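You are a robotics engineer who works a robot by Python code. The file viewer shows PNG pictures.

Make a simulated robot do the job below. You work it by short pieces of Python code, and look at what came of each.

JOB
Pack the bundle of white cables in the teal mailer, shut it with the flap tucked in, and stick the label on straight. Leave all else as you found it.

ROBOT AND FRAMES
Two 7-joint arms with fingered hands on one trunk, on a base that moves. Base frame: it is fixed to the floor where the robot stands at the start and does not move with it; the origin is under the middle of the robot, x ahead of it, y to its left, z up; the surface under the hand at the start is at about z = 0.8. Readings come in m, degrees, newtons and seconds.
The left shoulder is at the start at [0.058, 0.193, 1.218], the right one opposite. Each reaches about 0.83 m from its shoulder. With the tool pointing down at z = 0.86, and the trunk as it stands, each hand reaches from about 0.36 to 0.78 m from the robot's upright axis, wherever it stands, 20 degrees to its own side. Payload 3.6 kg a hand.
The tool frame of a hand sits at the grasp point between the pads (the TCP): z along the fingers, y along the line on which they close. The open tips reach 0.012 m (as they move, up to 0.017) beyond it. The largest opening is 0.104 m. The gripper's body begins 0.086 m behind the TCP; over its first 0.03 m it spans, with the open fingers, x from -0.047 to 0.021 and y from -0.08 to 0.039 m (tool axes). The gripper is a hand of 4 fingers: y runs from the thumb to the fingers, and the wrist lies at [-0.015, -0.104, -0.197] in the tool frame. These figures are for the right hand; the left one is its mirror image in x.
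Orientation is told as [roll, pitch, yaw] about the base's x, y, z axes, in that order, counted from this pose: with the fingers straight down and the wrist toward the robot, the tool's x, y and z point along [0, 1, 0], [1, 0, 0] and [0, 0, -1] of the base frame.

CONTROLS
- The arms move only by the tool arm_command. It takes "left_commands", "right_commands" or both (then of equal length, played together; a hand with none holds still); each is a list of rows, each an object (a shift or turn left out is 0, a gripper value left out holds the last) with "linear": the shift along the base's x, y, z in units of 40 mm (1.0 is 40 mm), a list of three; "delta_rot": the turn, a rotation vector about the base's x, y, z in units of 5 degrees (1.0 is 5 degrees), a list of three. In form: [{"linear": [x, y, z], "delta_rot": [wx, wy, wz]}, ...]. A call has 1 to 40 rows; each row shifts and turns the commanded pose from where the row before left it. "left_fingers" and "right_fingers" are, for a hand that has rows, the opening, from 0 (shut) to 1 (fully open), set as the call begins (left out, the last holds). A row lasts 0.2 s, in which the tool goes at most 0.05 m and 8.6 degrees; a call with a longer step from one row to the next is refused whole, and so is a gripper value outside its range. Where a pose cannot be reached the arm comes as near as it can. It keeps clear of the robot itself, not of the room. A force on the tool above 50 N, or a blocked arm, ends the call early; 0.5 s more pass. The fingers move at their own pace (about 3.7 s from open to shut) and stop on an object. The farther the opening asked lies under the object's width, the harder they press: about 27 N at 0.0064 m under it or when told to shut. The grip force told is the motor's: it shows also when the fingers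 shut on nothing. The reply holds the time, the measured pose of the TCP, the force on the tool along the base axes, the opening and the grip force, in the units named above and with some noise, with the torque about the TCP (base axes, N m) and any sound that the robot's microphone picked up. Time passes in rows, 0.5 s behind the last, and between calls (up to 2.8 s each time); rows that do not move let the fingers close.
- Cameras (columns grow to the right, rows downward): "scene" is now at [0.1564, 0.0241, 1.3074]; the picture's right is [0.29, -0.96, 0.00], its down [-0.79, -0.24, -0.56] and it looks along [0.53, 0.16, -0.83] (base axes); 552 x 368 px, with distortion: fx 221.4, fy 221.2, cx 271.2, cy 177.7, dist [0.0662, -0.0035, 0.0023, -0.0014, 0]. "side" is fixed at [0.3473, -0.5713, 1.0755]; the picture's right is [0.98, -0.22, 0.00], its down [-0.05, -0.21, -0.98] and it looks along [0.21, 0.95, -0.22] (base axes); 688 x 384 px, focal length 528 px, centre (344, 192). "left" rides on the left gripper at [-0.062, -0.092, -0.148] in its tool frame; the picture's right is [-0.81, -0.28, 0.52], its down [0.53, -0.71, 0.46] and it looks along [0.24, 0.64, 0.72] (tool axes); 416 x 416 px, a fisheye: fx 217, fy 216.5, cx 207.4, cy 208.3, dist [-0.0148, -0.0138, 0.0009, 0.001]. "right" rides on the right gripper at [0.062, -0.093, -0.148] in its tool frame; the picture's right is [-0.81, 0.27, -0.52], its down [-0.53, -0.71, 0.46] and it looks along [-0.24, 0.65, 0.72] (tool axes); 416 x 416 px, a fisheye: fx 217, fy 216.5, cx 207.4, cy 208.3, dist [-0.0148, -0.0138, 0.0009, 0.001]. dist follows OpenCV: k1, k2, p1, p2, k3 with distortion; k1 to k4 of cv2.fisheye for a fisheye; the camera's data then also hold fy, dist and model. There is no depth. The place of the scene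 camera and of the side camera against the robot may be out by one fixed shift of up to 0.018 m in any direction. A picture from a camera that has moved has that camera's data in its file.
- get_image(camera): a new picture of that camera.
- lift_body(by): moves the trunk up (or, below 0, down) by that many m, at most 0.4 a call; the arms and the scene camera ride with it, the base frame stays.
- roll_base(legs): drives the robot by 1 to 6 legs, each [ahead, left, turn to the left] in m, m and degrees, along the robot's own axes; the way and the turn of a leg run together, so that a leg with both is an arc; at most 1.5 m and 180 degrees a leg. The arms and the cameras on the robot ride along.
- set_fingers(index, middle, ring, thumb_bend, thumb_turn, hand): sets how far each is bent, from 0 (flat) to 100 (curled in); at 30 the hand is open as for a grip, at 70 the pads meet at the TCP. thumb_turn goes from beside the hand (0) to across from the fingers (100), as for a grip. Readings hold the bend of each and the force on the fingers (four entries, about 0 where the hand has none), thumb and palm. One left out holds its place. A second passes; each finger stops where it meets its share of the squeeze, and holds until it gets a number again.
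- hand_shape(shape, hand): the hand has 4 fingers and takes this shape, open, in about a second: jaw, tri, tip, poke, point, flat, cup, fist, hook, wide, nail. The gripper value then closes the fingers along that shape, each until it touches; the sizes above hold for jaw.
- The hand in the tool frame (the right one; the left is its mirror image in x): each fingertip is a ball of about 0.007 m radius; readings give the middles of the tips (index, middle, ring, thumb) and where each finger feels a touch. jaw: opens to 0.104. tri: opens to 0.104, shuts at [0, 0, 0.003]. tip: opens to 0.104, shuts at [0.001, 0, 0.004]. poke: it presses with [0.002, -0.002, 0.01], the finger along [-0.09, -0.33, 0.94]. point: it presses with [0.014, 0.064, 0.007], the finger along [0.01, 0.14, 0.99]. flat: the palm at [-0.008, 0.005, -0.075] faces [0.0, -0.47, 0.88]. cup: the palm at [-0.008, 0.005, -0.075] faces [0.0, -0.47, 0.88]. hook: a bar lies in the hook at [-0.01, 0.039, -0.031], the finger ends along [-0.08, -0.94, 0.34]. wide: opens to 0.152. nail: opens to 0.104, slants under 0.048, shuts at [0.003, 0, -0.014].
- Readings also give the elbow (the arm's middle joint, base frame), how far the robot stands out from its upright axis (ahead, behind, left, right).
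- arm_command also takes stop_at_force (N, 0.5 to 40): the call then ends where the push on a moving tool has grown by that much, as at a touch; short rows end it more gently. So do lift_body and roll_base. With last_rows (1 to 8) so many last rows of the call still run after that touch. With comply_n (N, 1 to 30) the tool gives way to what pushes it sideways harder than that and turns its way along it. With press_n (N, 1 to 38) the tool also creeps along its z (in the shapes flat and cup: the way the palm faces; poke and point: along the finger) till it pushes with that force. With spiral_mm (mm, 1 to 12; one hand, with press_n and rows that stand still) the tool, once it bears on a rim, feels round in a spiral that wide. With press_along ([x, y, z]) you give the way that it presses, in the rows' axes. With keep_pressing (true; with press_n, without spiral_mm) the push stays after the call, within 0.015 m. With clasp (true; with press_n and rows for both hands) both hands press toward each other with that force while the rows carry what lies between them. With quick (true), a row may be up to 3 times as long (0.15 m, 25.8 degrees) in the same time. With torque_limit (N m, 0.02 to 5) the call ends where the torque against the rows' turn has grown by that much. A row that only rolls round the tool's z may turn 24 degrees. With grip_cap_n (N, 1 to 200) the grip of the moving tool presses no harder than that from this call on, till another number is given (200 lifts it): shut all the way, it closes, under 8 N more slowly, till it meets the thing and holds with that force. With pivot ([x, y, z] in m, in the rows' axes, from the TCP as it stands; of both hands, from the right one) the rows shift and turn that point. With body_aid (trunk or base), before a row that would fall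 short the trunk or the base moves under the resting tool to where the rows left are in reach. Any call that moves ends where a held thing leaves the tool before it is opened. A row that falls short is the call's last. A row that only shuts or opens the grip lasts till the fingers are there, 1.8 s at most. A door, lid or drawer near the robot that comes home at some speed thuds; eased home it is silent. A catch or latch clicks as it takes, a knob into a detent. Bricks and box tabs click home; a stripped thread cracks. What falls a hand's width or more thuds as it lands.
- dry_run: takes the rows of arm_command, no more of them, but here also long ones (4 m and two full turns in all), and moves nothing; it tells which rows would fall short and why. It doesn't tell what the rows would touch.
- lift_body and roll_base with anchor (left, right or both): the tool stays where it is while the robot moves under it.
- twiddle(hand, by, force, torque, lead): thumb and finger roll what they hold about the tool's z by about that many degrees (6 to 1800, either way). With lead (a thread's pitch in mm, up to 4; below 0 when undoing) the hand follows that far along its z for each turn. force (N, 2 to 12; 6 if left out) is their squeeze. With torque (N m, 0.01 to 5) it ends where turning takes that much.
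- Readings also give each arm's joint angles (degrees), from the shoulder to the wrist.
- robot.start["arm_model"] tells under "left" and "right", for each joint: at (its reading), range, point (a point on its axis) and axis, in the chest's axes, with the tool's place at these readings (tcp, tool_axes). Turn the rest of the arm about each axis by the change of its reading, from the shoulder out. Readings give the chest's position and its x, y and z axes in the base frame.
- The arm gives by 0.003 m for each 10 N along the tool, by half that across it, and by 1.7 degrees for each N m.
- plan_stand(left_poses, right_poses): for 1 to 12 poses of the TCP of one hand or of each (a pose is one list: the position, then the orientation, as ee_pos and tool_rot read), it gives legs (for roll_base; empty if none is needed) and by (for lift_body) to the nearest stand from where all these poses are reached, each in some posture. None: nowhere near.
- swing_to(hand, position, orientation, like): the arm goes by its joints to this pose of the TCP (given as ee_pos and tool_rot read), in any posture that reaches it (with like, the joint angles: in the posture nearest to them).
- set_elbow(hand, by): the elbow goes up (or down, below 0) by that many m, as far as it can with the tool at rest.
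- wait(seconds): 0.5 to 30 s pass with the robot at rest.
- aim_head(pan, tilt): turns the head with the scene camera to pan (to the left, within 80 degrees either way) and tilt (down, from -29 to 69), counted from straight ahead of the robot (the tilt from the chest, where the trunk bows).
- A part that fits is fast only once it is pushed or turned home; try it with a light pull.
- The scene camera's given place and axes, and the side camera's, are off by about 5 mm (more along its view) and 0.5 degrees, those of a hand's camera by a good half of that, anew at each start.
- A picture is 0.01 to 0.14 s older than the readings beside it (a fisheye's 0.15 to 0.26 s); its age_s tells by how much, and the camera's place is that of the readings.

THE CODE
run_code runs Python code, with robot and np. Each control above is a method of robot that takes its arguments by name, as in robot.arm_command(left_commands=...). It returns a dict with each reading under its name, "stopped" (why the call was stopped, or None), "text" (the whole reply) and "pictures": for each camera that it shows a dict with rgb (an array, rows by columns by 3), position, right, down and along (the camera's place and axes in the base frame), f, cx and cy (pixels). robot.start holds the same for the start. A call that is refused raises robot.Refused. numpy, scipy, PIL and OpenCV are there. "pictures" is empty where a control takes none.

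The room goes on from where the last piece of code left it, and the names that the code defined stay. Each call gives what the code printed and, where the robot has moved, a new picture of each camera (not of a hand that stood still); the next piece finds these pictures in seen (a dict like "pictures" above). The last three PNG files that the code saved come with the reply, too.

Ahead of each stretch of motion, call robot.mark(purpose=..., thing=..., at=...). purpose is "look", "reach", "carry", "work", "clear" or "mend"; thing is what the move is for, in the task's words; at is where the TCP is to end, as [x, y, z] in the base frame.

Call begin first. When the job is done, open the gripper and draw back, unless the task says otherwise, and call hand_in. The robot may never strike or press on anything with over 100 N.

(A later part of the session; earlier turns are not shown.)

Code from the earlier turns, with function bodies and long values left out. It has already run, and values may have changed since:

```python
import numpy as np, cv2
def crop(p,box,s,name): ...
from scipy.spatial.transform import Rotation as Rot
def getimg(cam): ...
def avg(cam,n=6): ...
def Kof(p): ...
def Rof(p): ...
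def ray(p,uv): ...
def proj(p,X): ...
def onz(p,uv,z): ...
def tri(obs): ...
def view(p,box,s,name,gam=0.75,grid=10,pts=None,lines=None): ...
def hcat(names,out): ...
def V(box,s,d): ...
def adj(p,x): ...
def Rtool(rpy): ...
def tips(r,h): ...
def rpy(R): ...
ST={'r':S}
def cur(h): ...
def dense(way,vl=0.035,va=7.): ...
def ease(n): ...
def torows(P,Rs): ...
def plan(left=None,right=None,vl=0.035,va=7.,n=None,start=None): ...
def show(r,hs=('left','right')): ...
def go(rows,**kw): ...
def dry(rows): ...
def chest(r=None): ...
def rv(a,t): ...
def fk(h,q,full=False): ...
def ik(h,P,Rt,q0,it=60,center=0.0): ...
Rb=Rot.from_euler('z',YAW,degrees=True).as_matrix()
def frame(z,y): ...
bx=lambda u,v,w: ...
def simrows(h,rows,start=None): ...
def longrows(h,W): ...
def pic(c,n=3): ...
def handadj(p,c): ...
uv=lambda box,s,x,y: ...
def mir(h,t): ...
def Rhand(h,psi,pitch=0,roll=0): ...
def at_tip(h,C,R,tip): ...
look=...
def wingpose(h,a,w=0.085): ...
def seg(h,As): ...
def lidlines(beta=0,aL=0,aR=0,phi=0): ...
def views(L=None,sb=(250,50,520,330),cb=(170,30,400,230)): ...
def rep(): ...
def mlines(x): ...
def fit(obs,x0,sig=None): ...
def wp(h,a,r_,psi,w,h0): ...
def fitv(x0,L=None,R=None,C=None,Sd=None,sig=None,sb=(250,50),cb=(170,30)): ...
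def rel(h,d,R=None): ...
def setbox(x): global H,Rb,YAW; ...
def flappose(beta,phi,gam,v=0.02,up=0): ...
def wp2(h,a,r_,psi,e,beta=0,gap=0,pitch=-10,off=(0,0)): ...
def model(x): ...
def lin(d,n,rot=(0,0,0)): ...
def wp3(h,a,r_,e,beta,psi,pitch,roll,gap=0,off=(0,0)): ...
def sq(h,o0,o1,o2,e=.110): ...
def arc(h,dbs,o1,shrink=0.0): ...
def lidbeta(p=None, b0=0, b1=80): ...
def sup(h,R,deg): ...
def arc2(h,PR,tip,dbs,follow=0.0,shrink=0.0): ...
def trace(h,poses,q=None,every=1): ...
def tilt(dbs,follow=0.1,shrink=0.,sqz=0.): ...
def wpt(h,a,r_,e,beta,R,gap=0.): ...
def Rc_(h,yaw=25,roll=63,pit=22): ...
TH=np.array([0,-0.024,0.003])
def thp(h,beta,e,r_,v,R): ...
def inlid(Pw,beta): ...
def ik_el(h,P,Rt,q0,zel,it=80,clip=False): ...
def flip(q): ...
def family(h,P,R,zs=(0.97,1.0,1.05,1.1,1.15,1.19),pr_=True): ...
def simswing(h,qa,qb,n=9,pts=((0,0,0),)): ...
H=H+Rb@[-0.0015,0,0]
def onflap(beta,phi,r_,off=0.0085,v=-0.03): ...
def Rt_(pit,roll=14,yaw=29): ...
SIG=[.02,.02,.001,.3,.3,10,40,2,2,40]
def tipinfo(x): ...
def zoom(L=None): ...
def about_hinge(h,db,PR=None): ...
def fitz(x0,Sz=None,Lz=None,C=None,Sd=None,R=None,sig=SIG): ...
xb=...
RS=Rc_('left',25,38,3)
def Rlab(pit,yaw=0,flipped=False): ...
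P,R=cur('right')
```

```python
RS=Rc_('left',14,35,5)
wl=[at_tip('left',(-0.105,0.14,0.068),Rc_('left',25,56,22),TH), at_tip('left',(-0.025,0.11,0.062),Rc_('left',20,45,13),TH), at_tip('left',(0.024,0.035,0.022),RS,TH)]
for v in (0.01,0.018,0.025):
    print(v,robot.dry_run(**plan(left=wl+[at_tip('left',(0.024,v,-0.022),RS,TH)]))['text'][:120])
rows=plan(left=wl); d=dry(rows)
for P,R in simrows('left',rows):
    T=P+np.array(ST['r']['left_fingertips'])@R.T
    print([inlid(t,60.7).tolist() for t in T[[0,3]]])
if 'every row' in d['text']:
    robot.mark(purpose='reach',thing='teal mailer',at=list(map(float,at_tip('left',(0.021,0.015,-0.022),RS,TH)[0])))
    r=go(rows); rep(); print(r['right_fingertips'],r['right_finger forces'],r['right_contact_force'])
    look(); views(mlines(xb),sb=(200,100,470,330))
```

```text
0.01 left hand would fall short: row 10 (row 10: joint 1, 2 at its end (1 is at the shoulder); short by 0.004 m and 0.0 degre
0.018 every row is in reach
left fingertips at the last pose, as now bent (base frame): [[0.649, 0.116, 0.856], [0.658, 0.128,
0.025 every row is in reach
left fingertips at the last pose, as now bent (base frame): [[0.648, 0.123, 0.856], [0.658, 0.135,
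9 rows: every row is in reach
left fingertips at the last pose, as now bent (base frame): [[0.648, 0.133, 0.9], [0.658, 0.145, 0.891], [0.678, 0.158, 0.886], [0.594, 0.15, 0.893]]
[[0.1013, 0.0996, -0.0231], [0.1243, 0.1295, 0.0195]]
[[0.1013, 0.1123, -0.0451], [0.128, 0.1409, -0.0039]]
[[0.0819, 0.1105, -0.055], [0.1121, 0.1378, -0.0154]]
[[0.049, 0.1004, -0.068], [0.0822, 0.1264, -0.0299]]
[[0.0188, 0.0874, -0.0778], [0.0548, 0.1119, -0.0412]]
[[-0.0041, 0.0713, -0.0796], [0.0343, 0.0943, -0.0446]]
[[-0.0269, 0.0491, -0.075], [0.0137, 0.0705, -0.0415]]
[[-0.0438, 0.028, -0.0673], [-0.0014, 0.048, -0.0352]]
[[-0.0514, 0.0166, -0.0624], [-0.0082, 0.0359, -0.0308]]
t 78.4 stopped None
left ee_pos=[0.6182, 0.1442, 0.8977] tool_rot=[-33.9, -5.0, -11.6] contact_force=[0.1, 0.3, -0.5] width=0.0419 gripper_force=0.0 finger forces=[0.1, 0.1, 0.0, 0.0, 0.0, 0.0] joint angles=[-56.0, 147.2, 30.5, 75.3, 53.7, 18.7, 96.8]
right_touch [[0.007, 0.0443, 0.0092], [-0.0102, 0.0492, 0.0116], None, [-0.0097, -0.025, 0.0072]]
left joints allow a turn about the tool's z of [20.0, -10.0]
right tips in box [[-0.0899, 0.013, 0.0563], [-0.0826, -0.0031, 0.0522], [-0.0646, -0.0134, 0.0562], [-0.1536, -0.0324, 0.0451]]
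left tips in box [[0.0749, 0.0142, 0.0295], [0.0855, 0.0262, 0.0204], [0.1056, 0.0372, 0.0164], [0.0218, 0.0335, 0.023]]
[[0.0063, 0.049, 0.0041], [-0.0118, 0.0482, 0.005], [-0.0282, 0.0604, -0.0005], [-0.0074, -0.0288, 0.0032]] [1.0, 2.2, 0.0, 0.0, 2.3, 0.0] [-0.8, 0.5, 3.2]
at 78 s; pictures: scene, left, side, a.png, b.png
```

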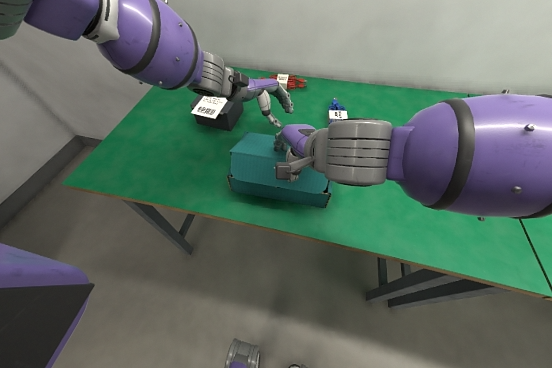

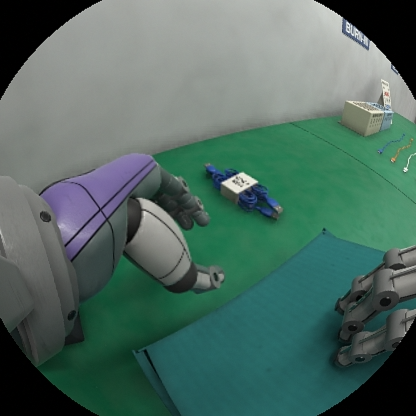

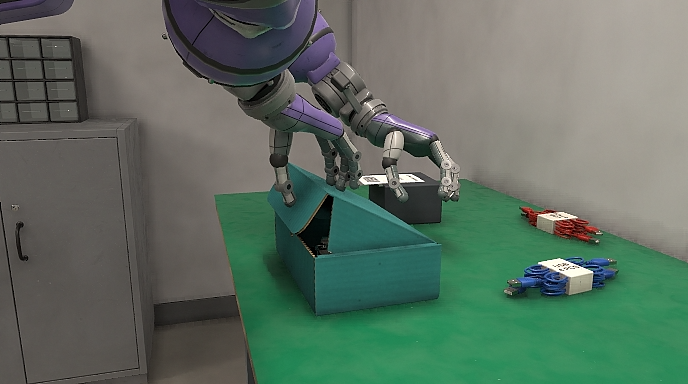

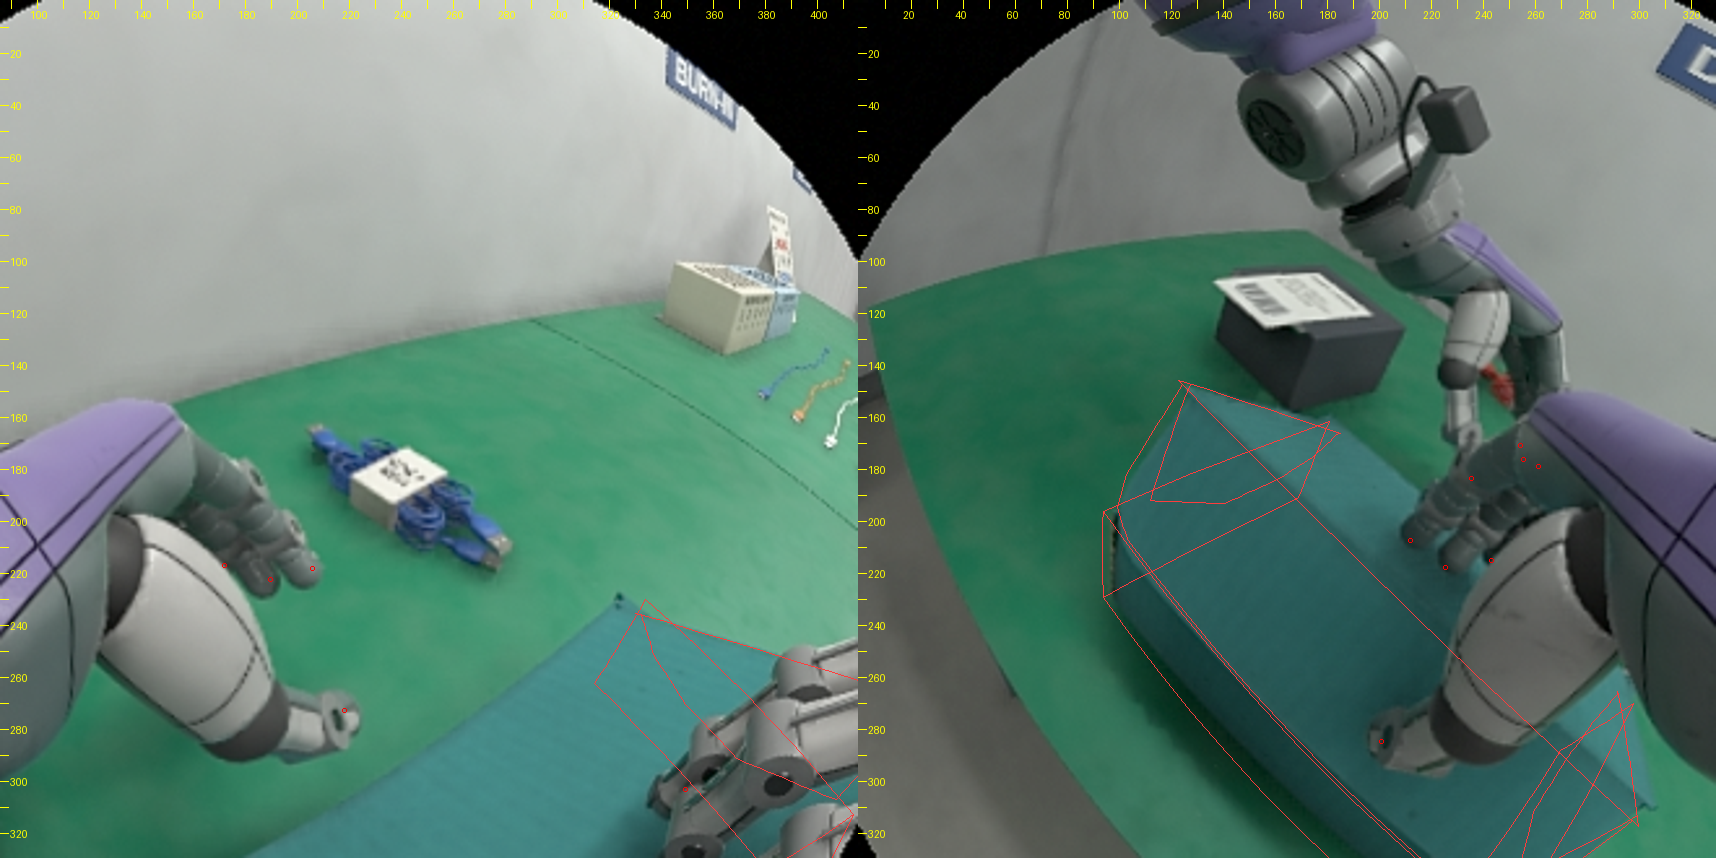

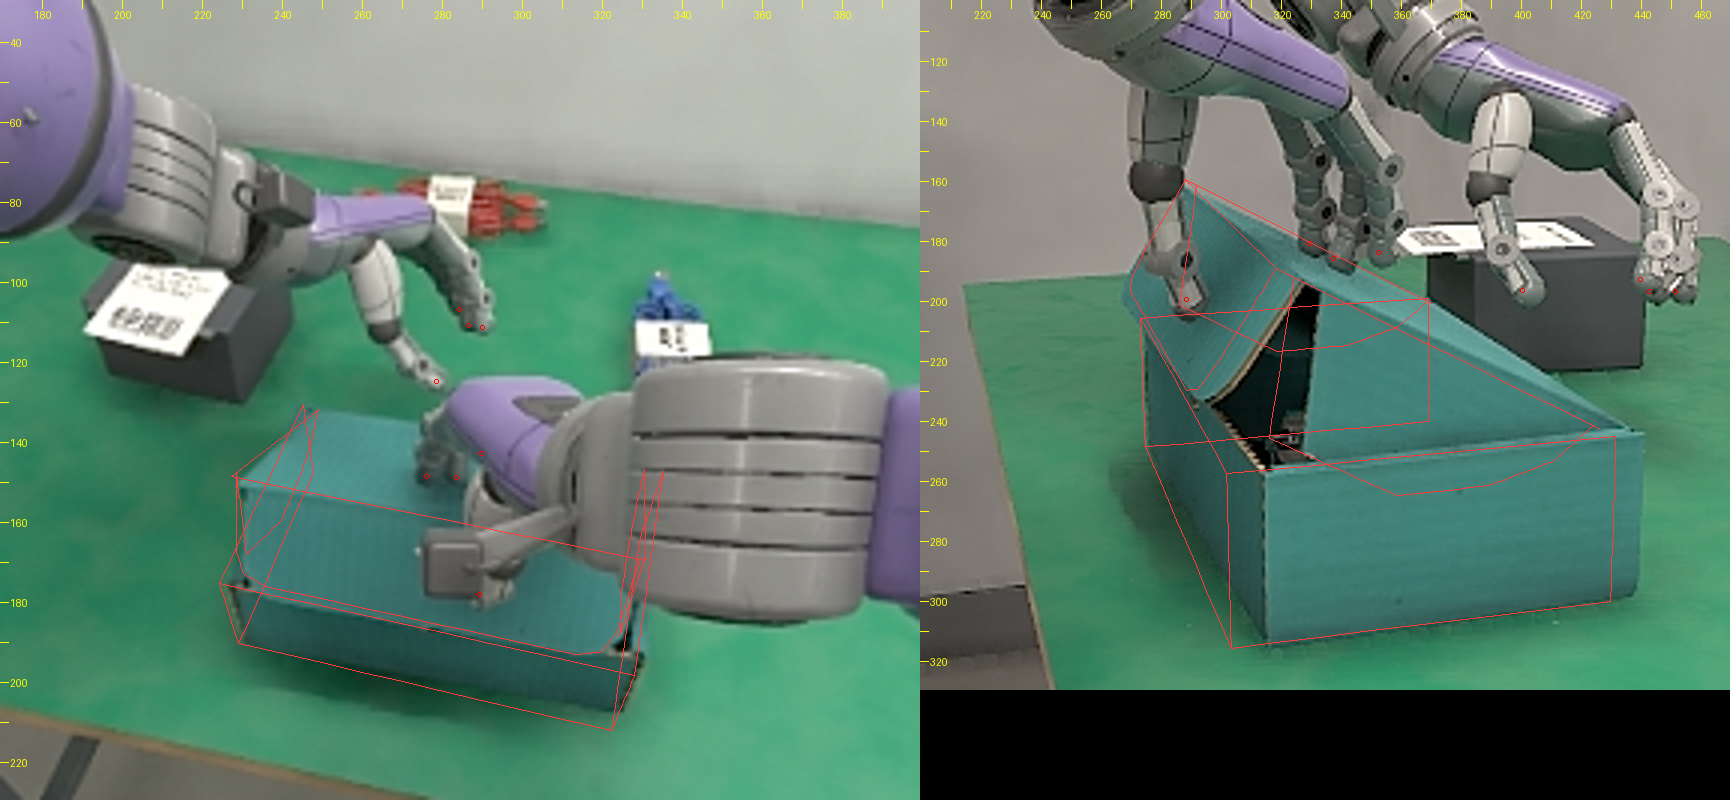

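```python
print(SIG); print(ST['r']['right_bend'])
zoom(None)
```

```text
[0.02, 0.02, 0.001, 0.3, 0.3, 10, 40, 2, 2, 40]
[38.0, 37.0, 30.0, 46.0, 100.0]
at 78 s; pictures: c.png
```

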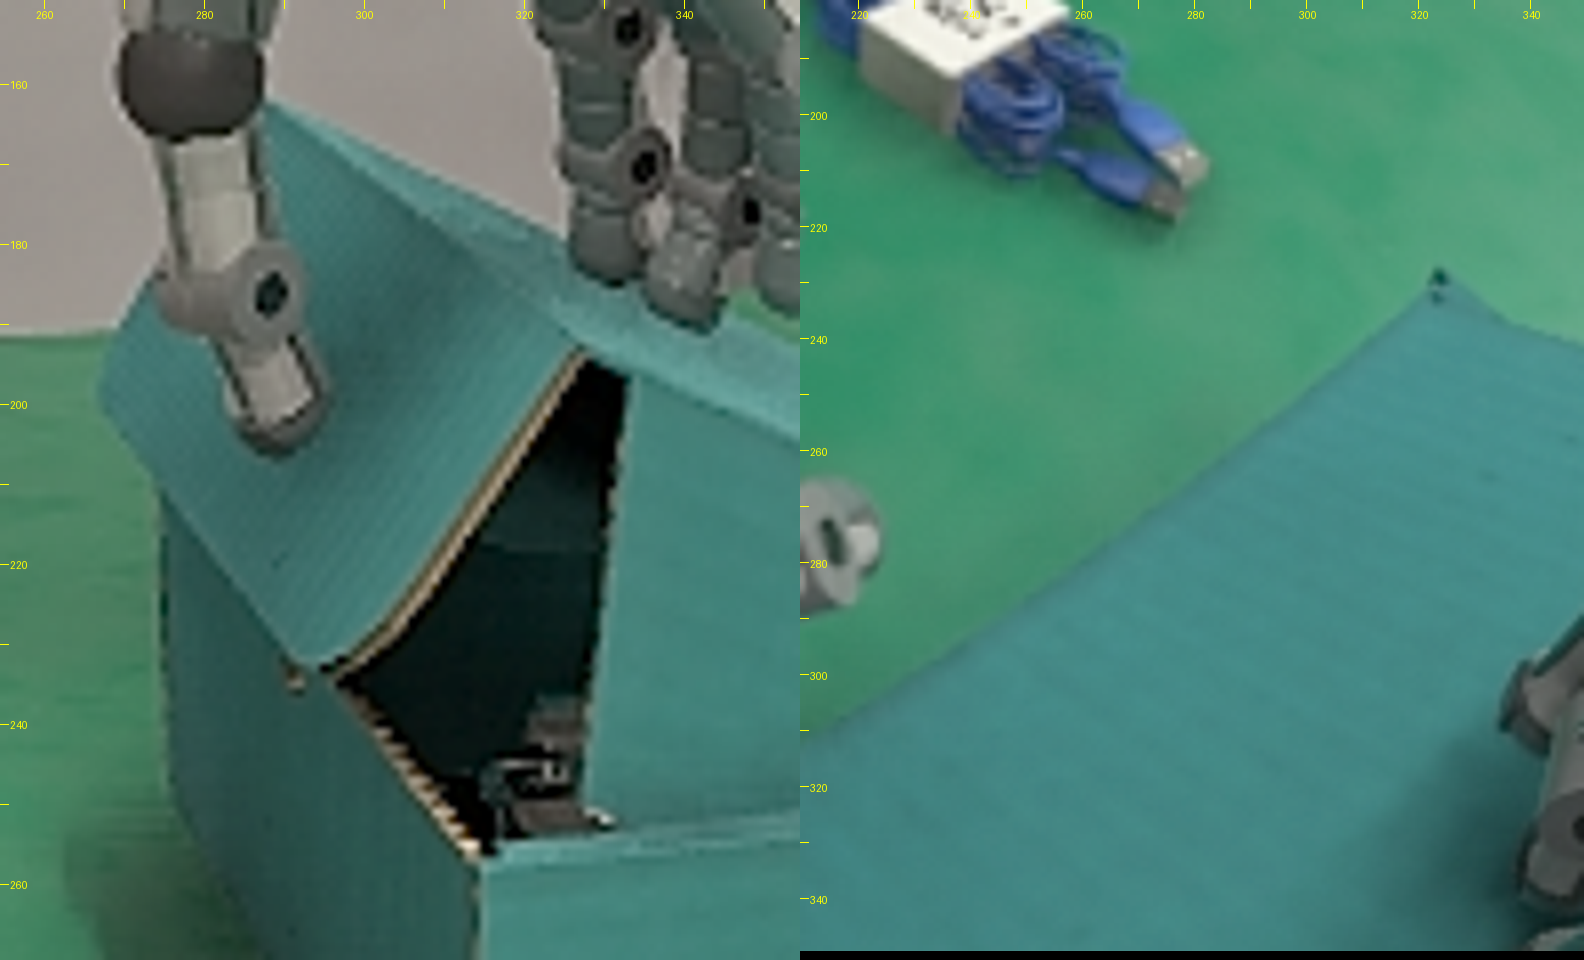

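```python
xb=fitz(xb,Sz={'FRT':(480,866),'FLT':(158,482),'FLB':(166,800),'LTR':(584,346),'TR2':(356,664),'TL2':(97,388)},Lz={'BRT':(1438,266)},Sd={'FRB':(1268,640),'BRT':(1644,433),'BRB':(1638,596)},C={'FLT':(228,578),'FRT':(648,654),'FRB':(626,708),'FLB':(247,638),'LTL':(243,478)},R={'FLT':(1113,511),'FLB':(1115,596),'LTL':(1183,387)})
setbox(xb); rep(); print(tipinfo(xb))
TH=np.array(ST['r']['left_fingertips'][3])
for v in (-0.01,0.0,0.01,0.02):
  for yaw,roll,pit in [(16,35,6),(16,35,10),(16,35,14),(10,38,10)]:
    Rq=Rc_('left',yaw,roll,pit)
    wl=[at_tip('left',(0.022,v+0.004,0.005),Rq,TH), at_tip('left',(0.022,v,-0.012),Rq,TH)]
    rows=plan(left=wl); t=robot.dry_run(**rows)['text']
    P,R=wl[-1]
    print(v,yaw,roll,pit,'cam',((P+R@[-.062,-.092,-.148]-H)@Rb).round(3),t[:120].replace('\n',' '))
views(mlines(xb),sb=(200,100,470,330))
```

```text
fit [ 0.581   0.1179  0.8705 -0.1297 -0.1496  4.8728 62.8049 89.4548 90.
 80.791 ] rms 1.4903307488972444
right tips in box [[-0.0981, 0.0133, 0.0563], [-0.0914, -0.003, 0.0522], [-0.0739, -0.0142, 0.0562], [-0.1636, -0.0294, 0.0451]]
left tips in box [[0.0666, 0.0076, 0.0295], [0.0778, 0.0191, 0.0204], [0.0983, 0.0293, 0.0164], [0.0144, 0.0291, 0.023]]
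[-0.1702  0.0203]
-0.01 16 35 6 cam [-0.048  0.042  0.14 ] left hand would fall short: row 4 (row 4: joint 1, 2 at its end (1 is at the shoulder); short by 0.009 m and 0.0 degrees
-0.01 16 35 10 cam [-0.059  0.042  0.134] left hand would fall short: row 4 (row 4: joint 1, 2 at its end (1 is at the shoulder); short by 0.003 m and 0.0 degrees
-0.01 16 35 14 cam [-0.069  0.042  0.129] every row is in reach left fingertips at the last pose, as now bent (base frame): [[0.658, 0.095, 0.873], [0.668, 0.107,
-0.01 10 38 10 cam [-0.062  0.044  0.132] every row is in reach left fingertips at the last pose, as now bent (base frame): [[0.66, 0.101, 0.87], [0.669, 0.114, 0
0.0 16 35 6 cam [-0.048  0.052  0.14 ] every row is in reach left fingertips at the last pose, as now bent (base frame): [[0.658, 0.105, 0.866], [0.668, 0.117,
0.0 16 35 10 cam [-0.059  0.052  0.134] every row is in reach left fingertips at the last pose, as now bent (base frame): [[0.658, 0.105, 0.869], [0.668, 0.117,
0.0 16 35 14 cam [-0.069  0.052  0.129] every row is in reach left fingertips at the last pose, as now bent (base frame): [[0.657, 0.105, 0.873], [0.667, 0.117,
0.0 10 38 10 cam [-0.062  0.054  0.132] every row is in reach left fingertips at the last pose, as now bent (base frame): [[0.659, 0.111, 0.87], [0.668, 0.124, 
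0.01 16 35 6 cam [-0.048  0.062  0.14 ] every row is in reach left fingertips at the last pose, as now bent (base frame): [[0.657, 0.115, 0.866], [0.667, 0.127,
0.01 16 35 10 cam [-0.059  0.062  0.134] every row is in reach left fingertips at the last pose, as now bent (base frame): [[0.657, 0.115, 0.869], [0.667, 0.127,
0.01 16 35 14 cam [-0.069  0.062  0.129] every row is in reach left fingertips at the last pose, as now bent (base frame): [[0.656, 0.115, 0.873], [0.666, 0.127,
0.01 10 38 10 cam [-0.062  0.064  0.132] every row is in reach left fingertips at the last pose, as now bent (base frame): [[0.658, 0.121, 0.87], [0.667, 0.134, 
0.02 16 35 6 cam [-0.048  0.072  0.14 ] every row is in reach left fingertips at the last pose, as now bent (base frame): [[0.657, 0.125, 0.866], [0.666, 0.137,
0.02 16 35 10 cam [-0.059  0.072  0.134] every row is in reach left fingertips at the last pose, as now bent (base frame): [[0.656, 0.125, 0.869], [0.666, 0.137,
0.02 16 35 14 cam [-0.069  0.072  0.129] every row is in reach left fingertips at the last pose, as now bent (base frame): [[0.655, 0.125, 0.873], [0.666, 0.137,
0.02 10 38 10 cam [-0.062  0.074  0.132] every row is in reach left fingertips at the last pose, as now bent (base frame): [[0.657, 0.131, 0.87], [0.666, 0.144,
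at 78 s; pictures: scene, side, a.png, b.png
```

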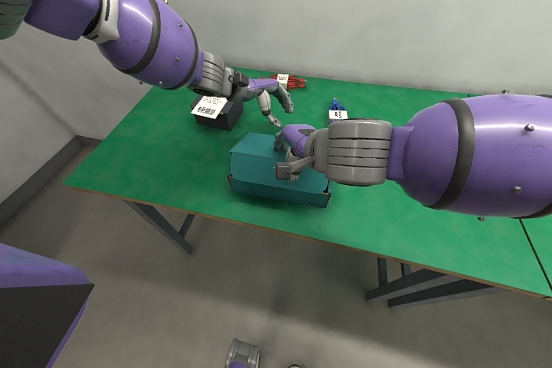

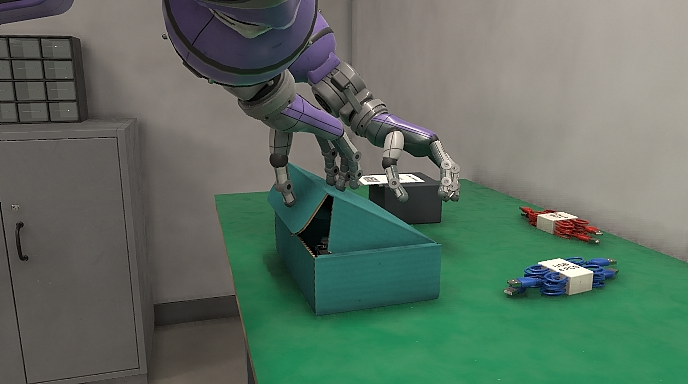

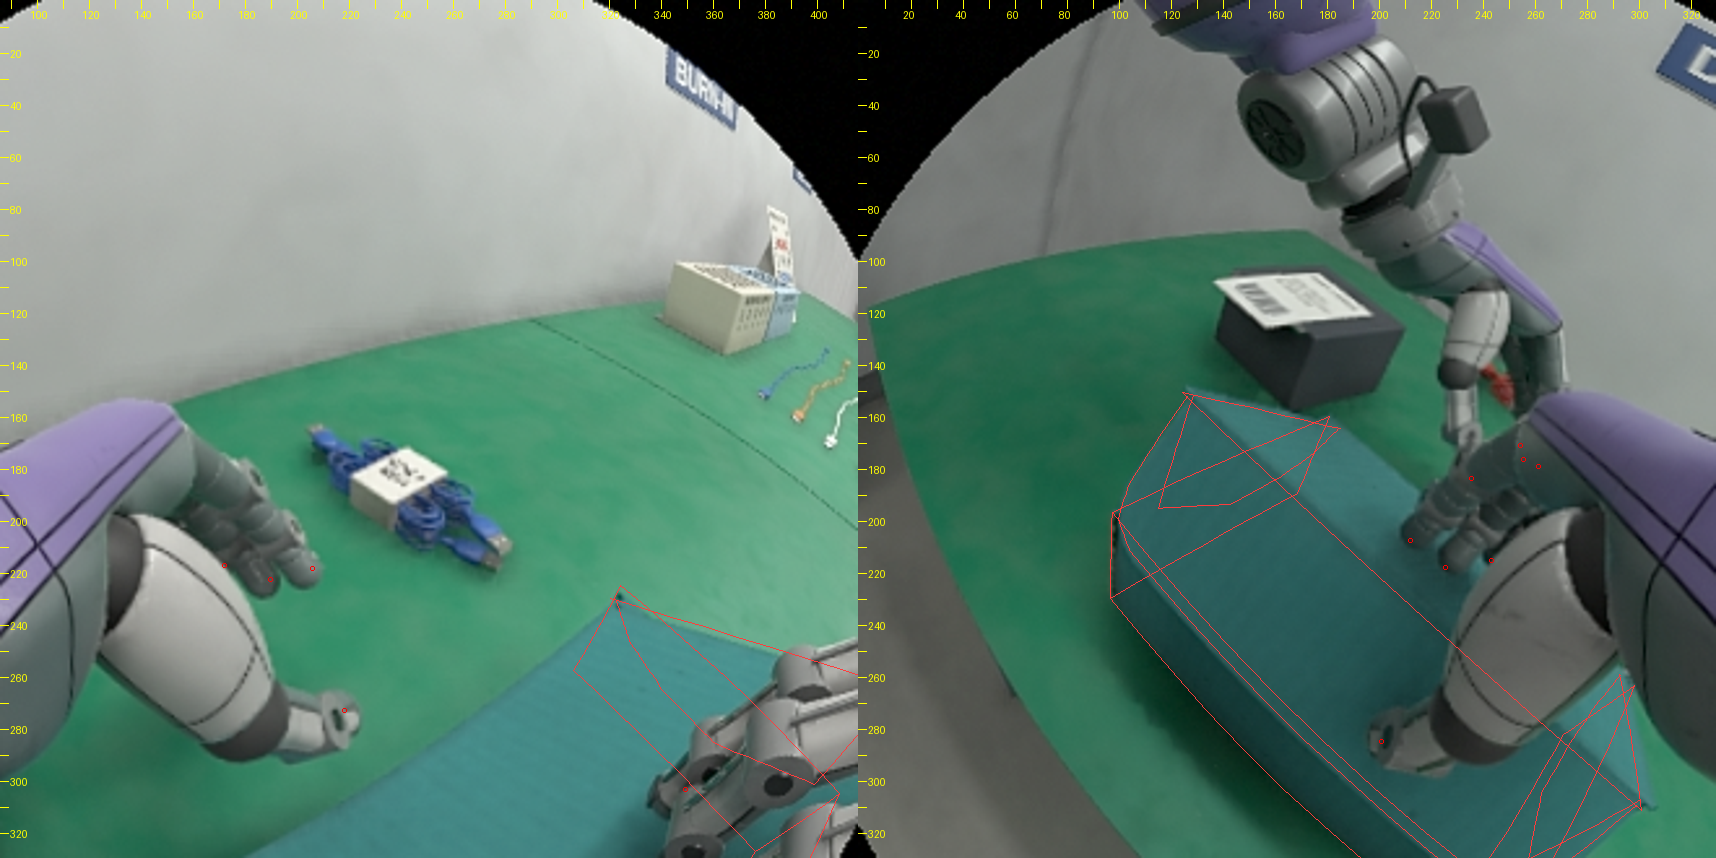

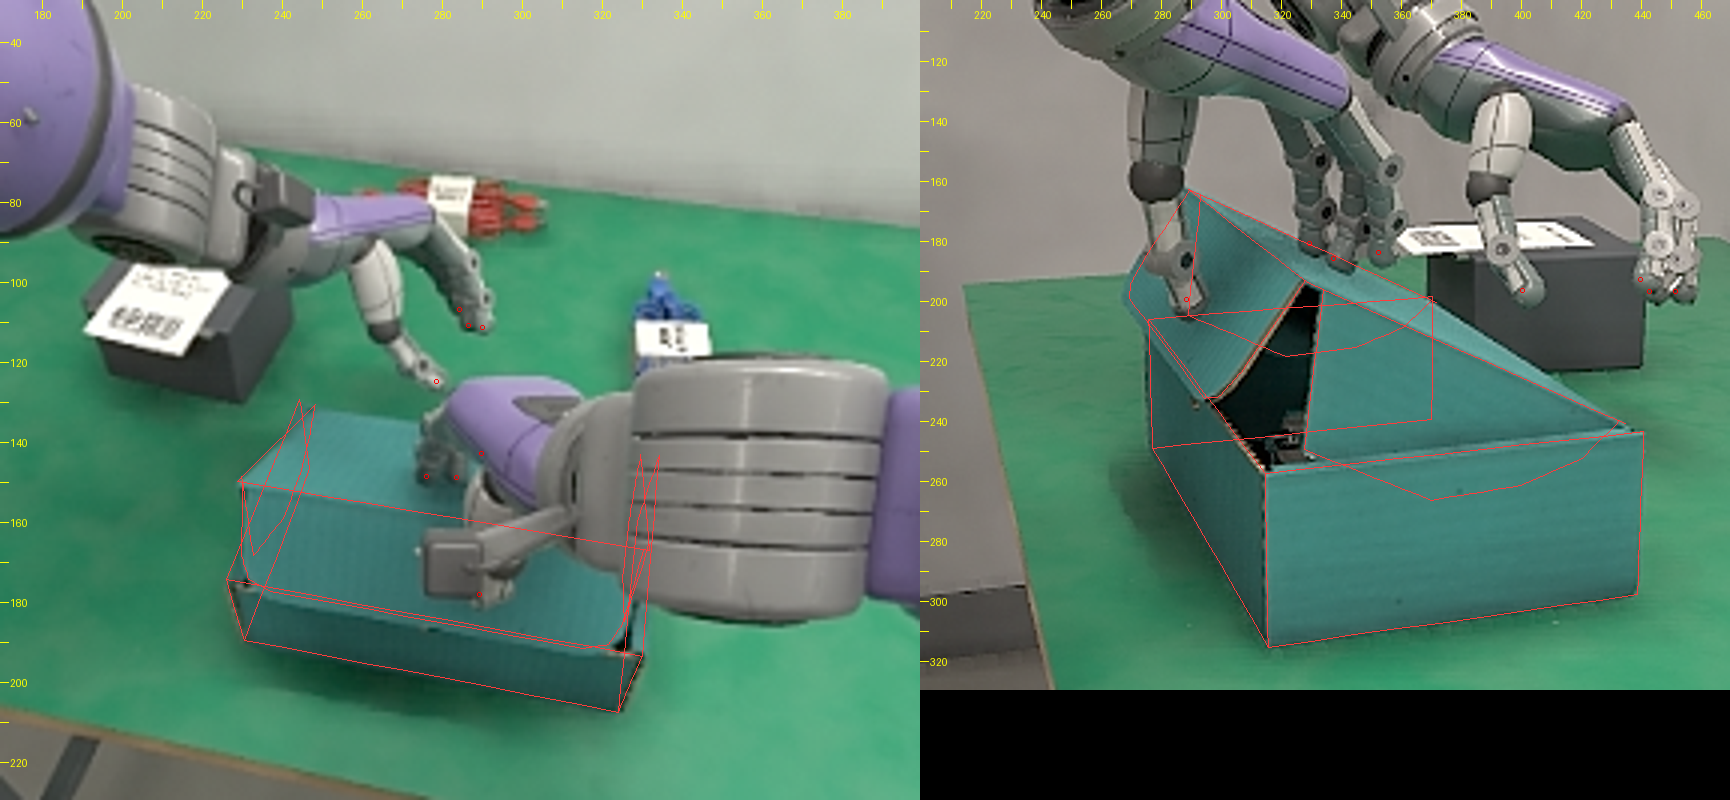

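```python
RS=Rc_('left',12,37,8)
wl=[at_tip('left',(0.024,0.008,0.006),RS,TH), at_tip('left',(0.023,-0.004,-0.011),RS,TH), at_tip('left',(0.018,-0.005,-0.013),RS,TH)]
rows=plan(left=wl,vl=0.02); d=dry(rows)
if 'every row' in d['text']:
    r=go(rows); rep(); print(r['right_fingertips'],r['right_finger forces'],r['right_contact_force'],r['right_ee_pos'],r['right_tool_rot'],r['right_joint angles'])
    look(); views(mlines(xb),sb=(200,100,470,330))
```

```text
5 rows: every row is in reach
left fingertips at the last pose, as now bent (base frame): [[0.655, 0.103, 0.867], [0.664, 0.116, 0.858], [0.684, 0.13, 0.854], [0.6, 0.116, 0.858]]
t 79.9 stopped None
left ee_pos=[0.6259, 0.1159, 0.863] tool_rot=[-35.1, -7.7, -7.3] contact_force=[0.8, -1.0, 0.4] width=0.0419 gripper_force=0.0 finger forces=[0.1, 0.0, 0.1, 0.0, 0.0, 0.0] joint angles=[-66.4, 146.1, 43.4, 74.2, 72.4, 11.3, 72.6]
right_touch [[0.0073, 0.0459, 0.0088], [-0.0096, 0.0492, 0.0112], None, [-0.0098, -0.0255, 0.007]]
left joints allow a turn about the tool's z of [0.0, 0.0]
right tips in box [[-0.0992, 0.0121, 0.0565], [-0.0916, -0.0033, 0.0517], [-0.0741, -0.0145, 0.0557], [-0.1639, -0.0295, 0.0447]]
left tips in box [[0.0728, -0.0191, -0.0036], [0.0834, -0.0071, -0.0127], [0.1033, 0.0044, -0.0161], [0.0195, -0.0017, -0.0129]]
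[[0.0059, 0.0478, 0.0032], [-0.0118, 0.0482, 0.005], [-0.0282, 0.0604, -0.0005], [-0.0074, -0.0288, 0.0032]] [0.9, 1.6, 0.0, 0.0, 2.2, 0.0] [-1.6, 1.0, 1.9] [0.4419, 0.0936, 0.9237] [10.1, -7.1, 27.8] [102.7, 23.9, -101.5, 116.4, -149.0, 59.1, -94.5]
at 80 s; pictures: scene, left, side, a.png, b.png
```

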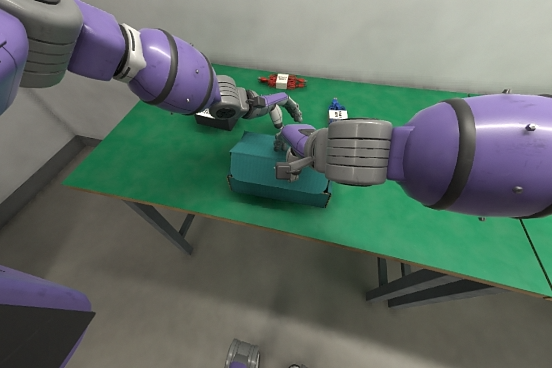

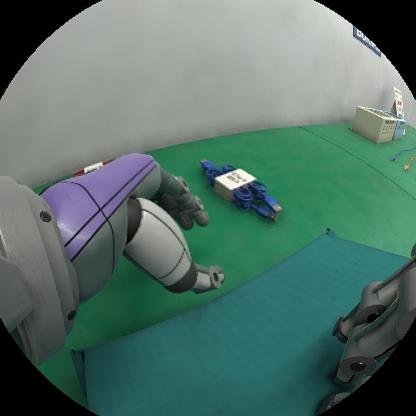

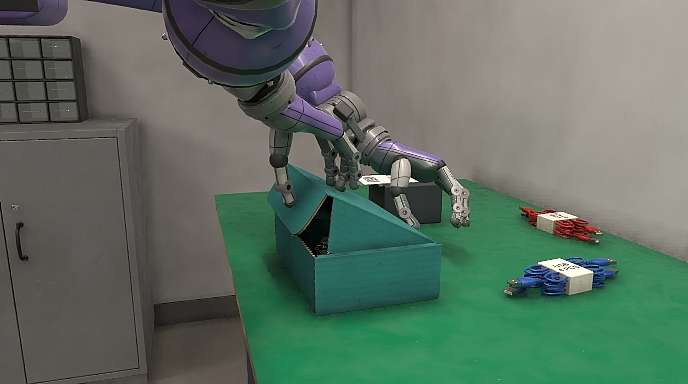

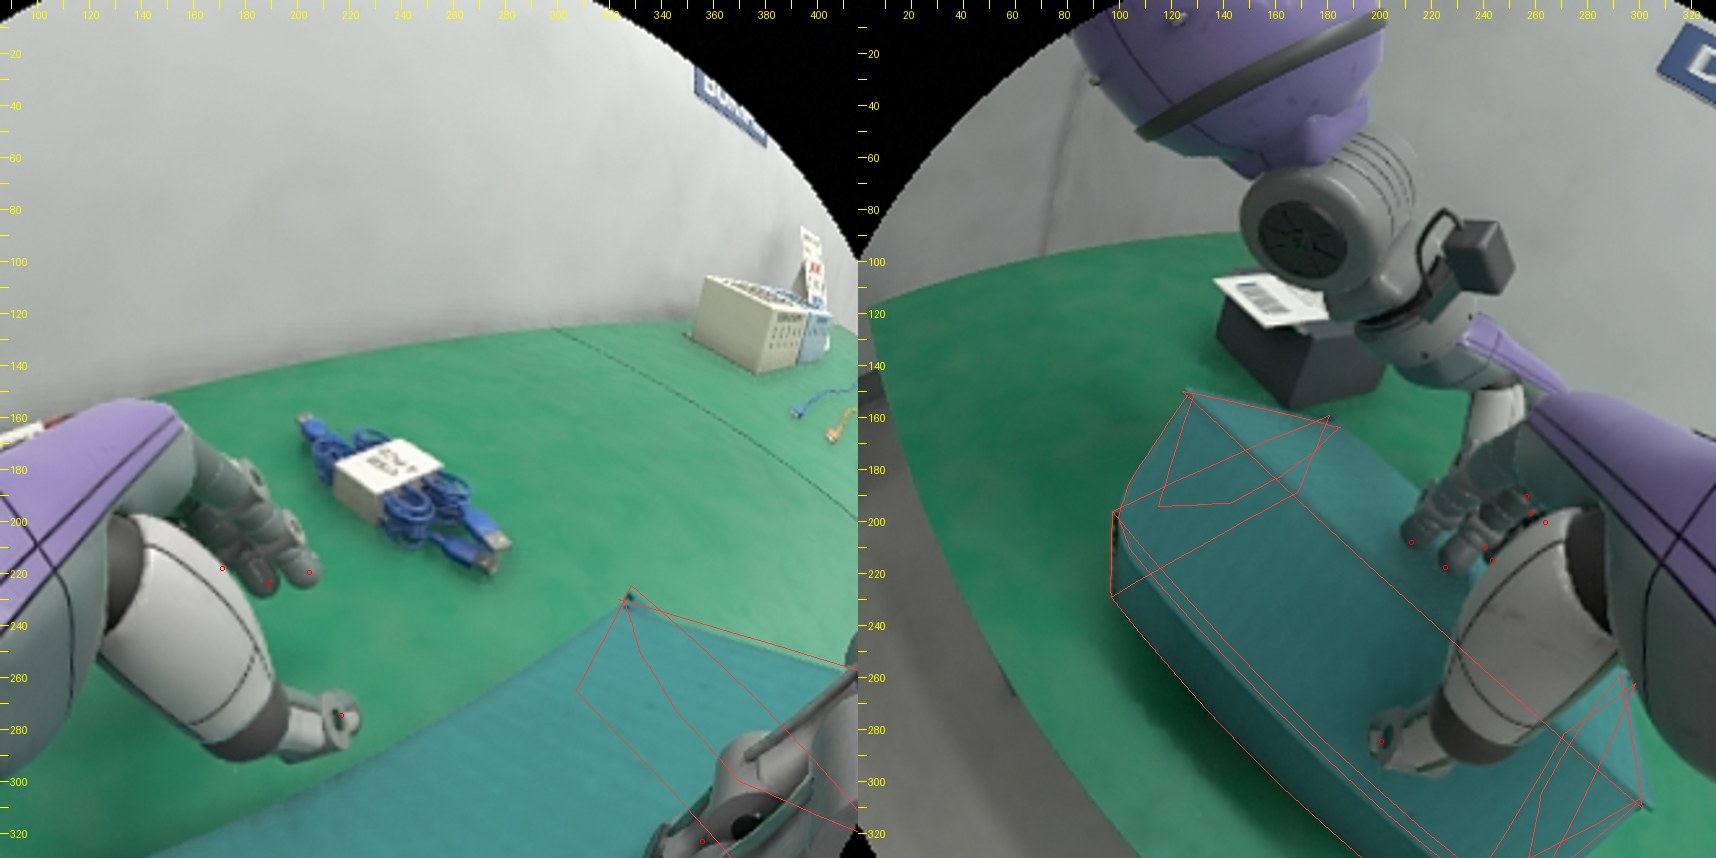

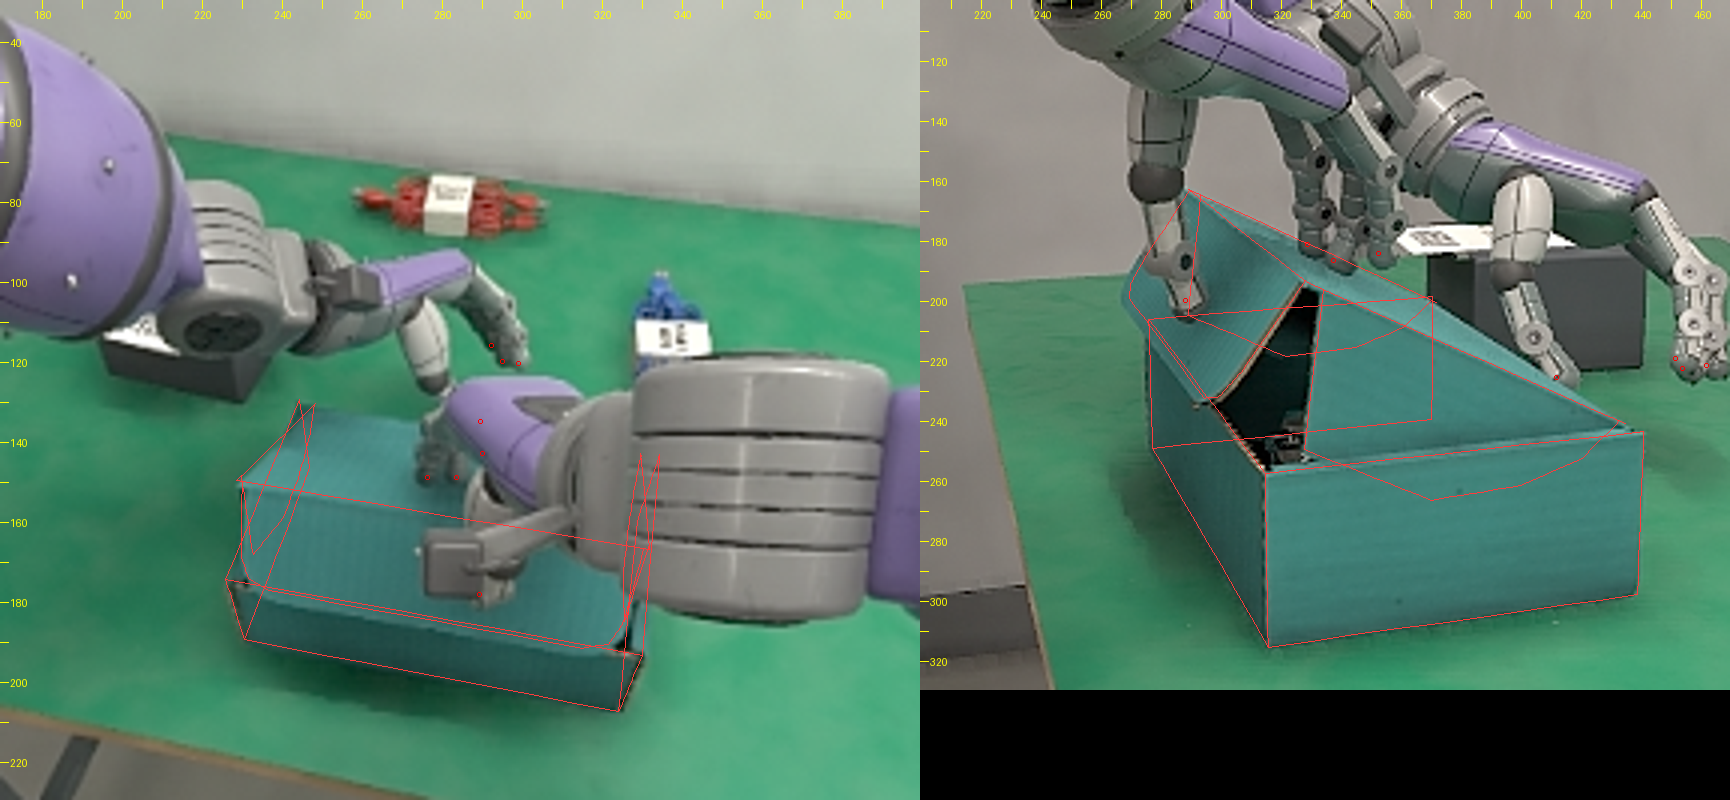

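```python
d_=Rb@np.array([0.018,0.001,-0.0085])
rows={'right_commands':lin(d_,5)}
d=dry(rows)
robot.mark(purpose='work',thing='flap of the teal mailer',at=list(map(float,cur('right')[0]+d_)))
r=go(rows); rep(); print(r['right_fingertips'],r['left_finger forces'],r['left_contact_force'],r.get('left_touch'))
look(); views(mlines(xb),sb=(200,100,470,330)); zoom(None)
```

```text
5 rows: every row is in reach
right fingertips at the last pose, as now bent (base frame): [[0.499, 0.125, 0.917], [0.509, 0.11, 0.912], [0.526, 0.1, 0.916], [0.439, 0.077, 0.906]]
t 82.0 stopped stopped in row 5 (right hand): the held thing left the tool; the commanded pose is now the measured one
right ee_pos=[0.4587, 0.0971, 0.9139] tool_rot=[10.3, -6.9, 27.6] contact_force=[-3.0, 2.6, 3.9] width=0.0646 gripper_force=4.8 finger forces=[1.6, 2.5, 0.1, 0.0, 5.0, 0.0] joint angles=[102.1, 23.2, -101.8, 112.1, -148.3, 56.2, -96.2]
left_touch [None, None, None, [0.0004, -0.0424, -0.0131]]
right_touch [[0.0078, 0.0444, 0.0096], [-0.0153, 0.05, 0.0124], None, [-0.0127, -0.0263, 0.0057]]
right joints allow a turn about the tool's z of [340.0, -50.0]
stopped in row 5 (right hand) the held thing left the tool; the commanded pose is now the measured one
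right tips in box [[-0.0822, 0.0151, 0.0462], [-0.0726, -0.0004, 0.0424], [-0.0571, -0.0126, 0.0456], [-0.1484, -0.031, 0.0336]]
left tips in box [[0.0727, -0.0194, -0.0022], [0.0834, -0.0074, -0.0113], [0.1033, 0.004, -0.0148], [0.0219, -0.0031, -0.0105]]
[[0.0069, 0.0481, 0.0038], [-0.0116, 0.0505, 0.0046], [-0.0282, 0.0604, -0.0005], [-0.0103, -0.0317, 0.0037]] [0.0, 0.0, 0.1, 0.0, 2.5, 0.1] [2.2, 0.1, 0.3] [None, None, None, [0.0004, -0.0424, -0.0131]]
at 82 s; pictures: scene, right, side, a.png, b.png, c.png
```

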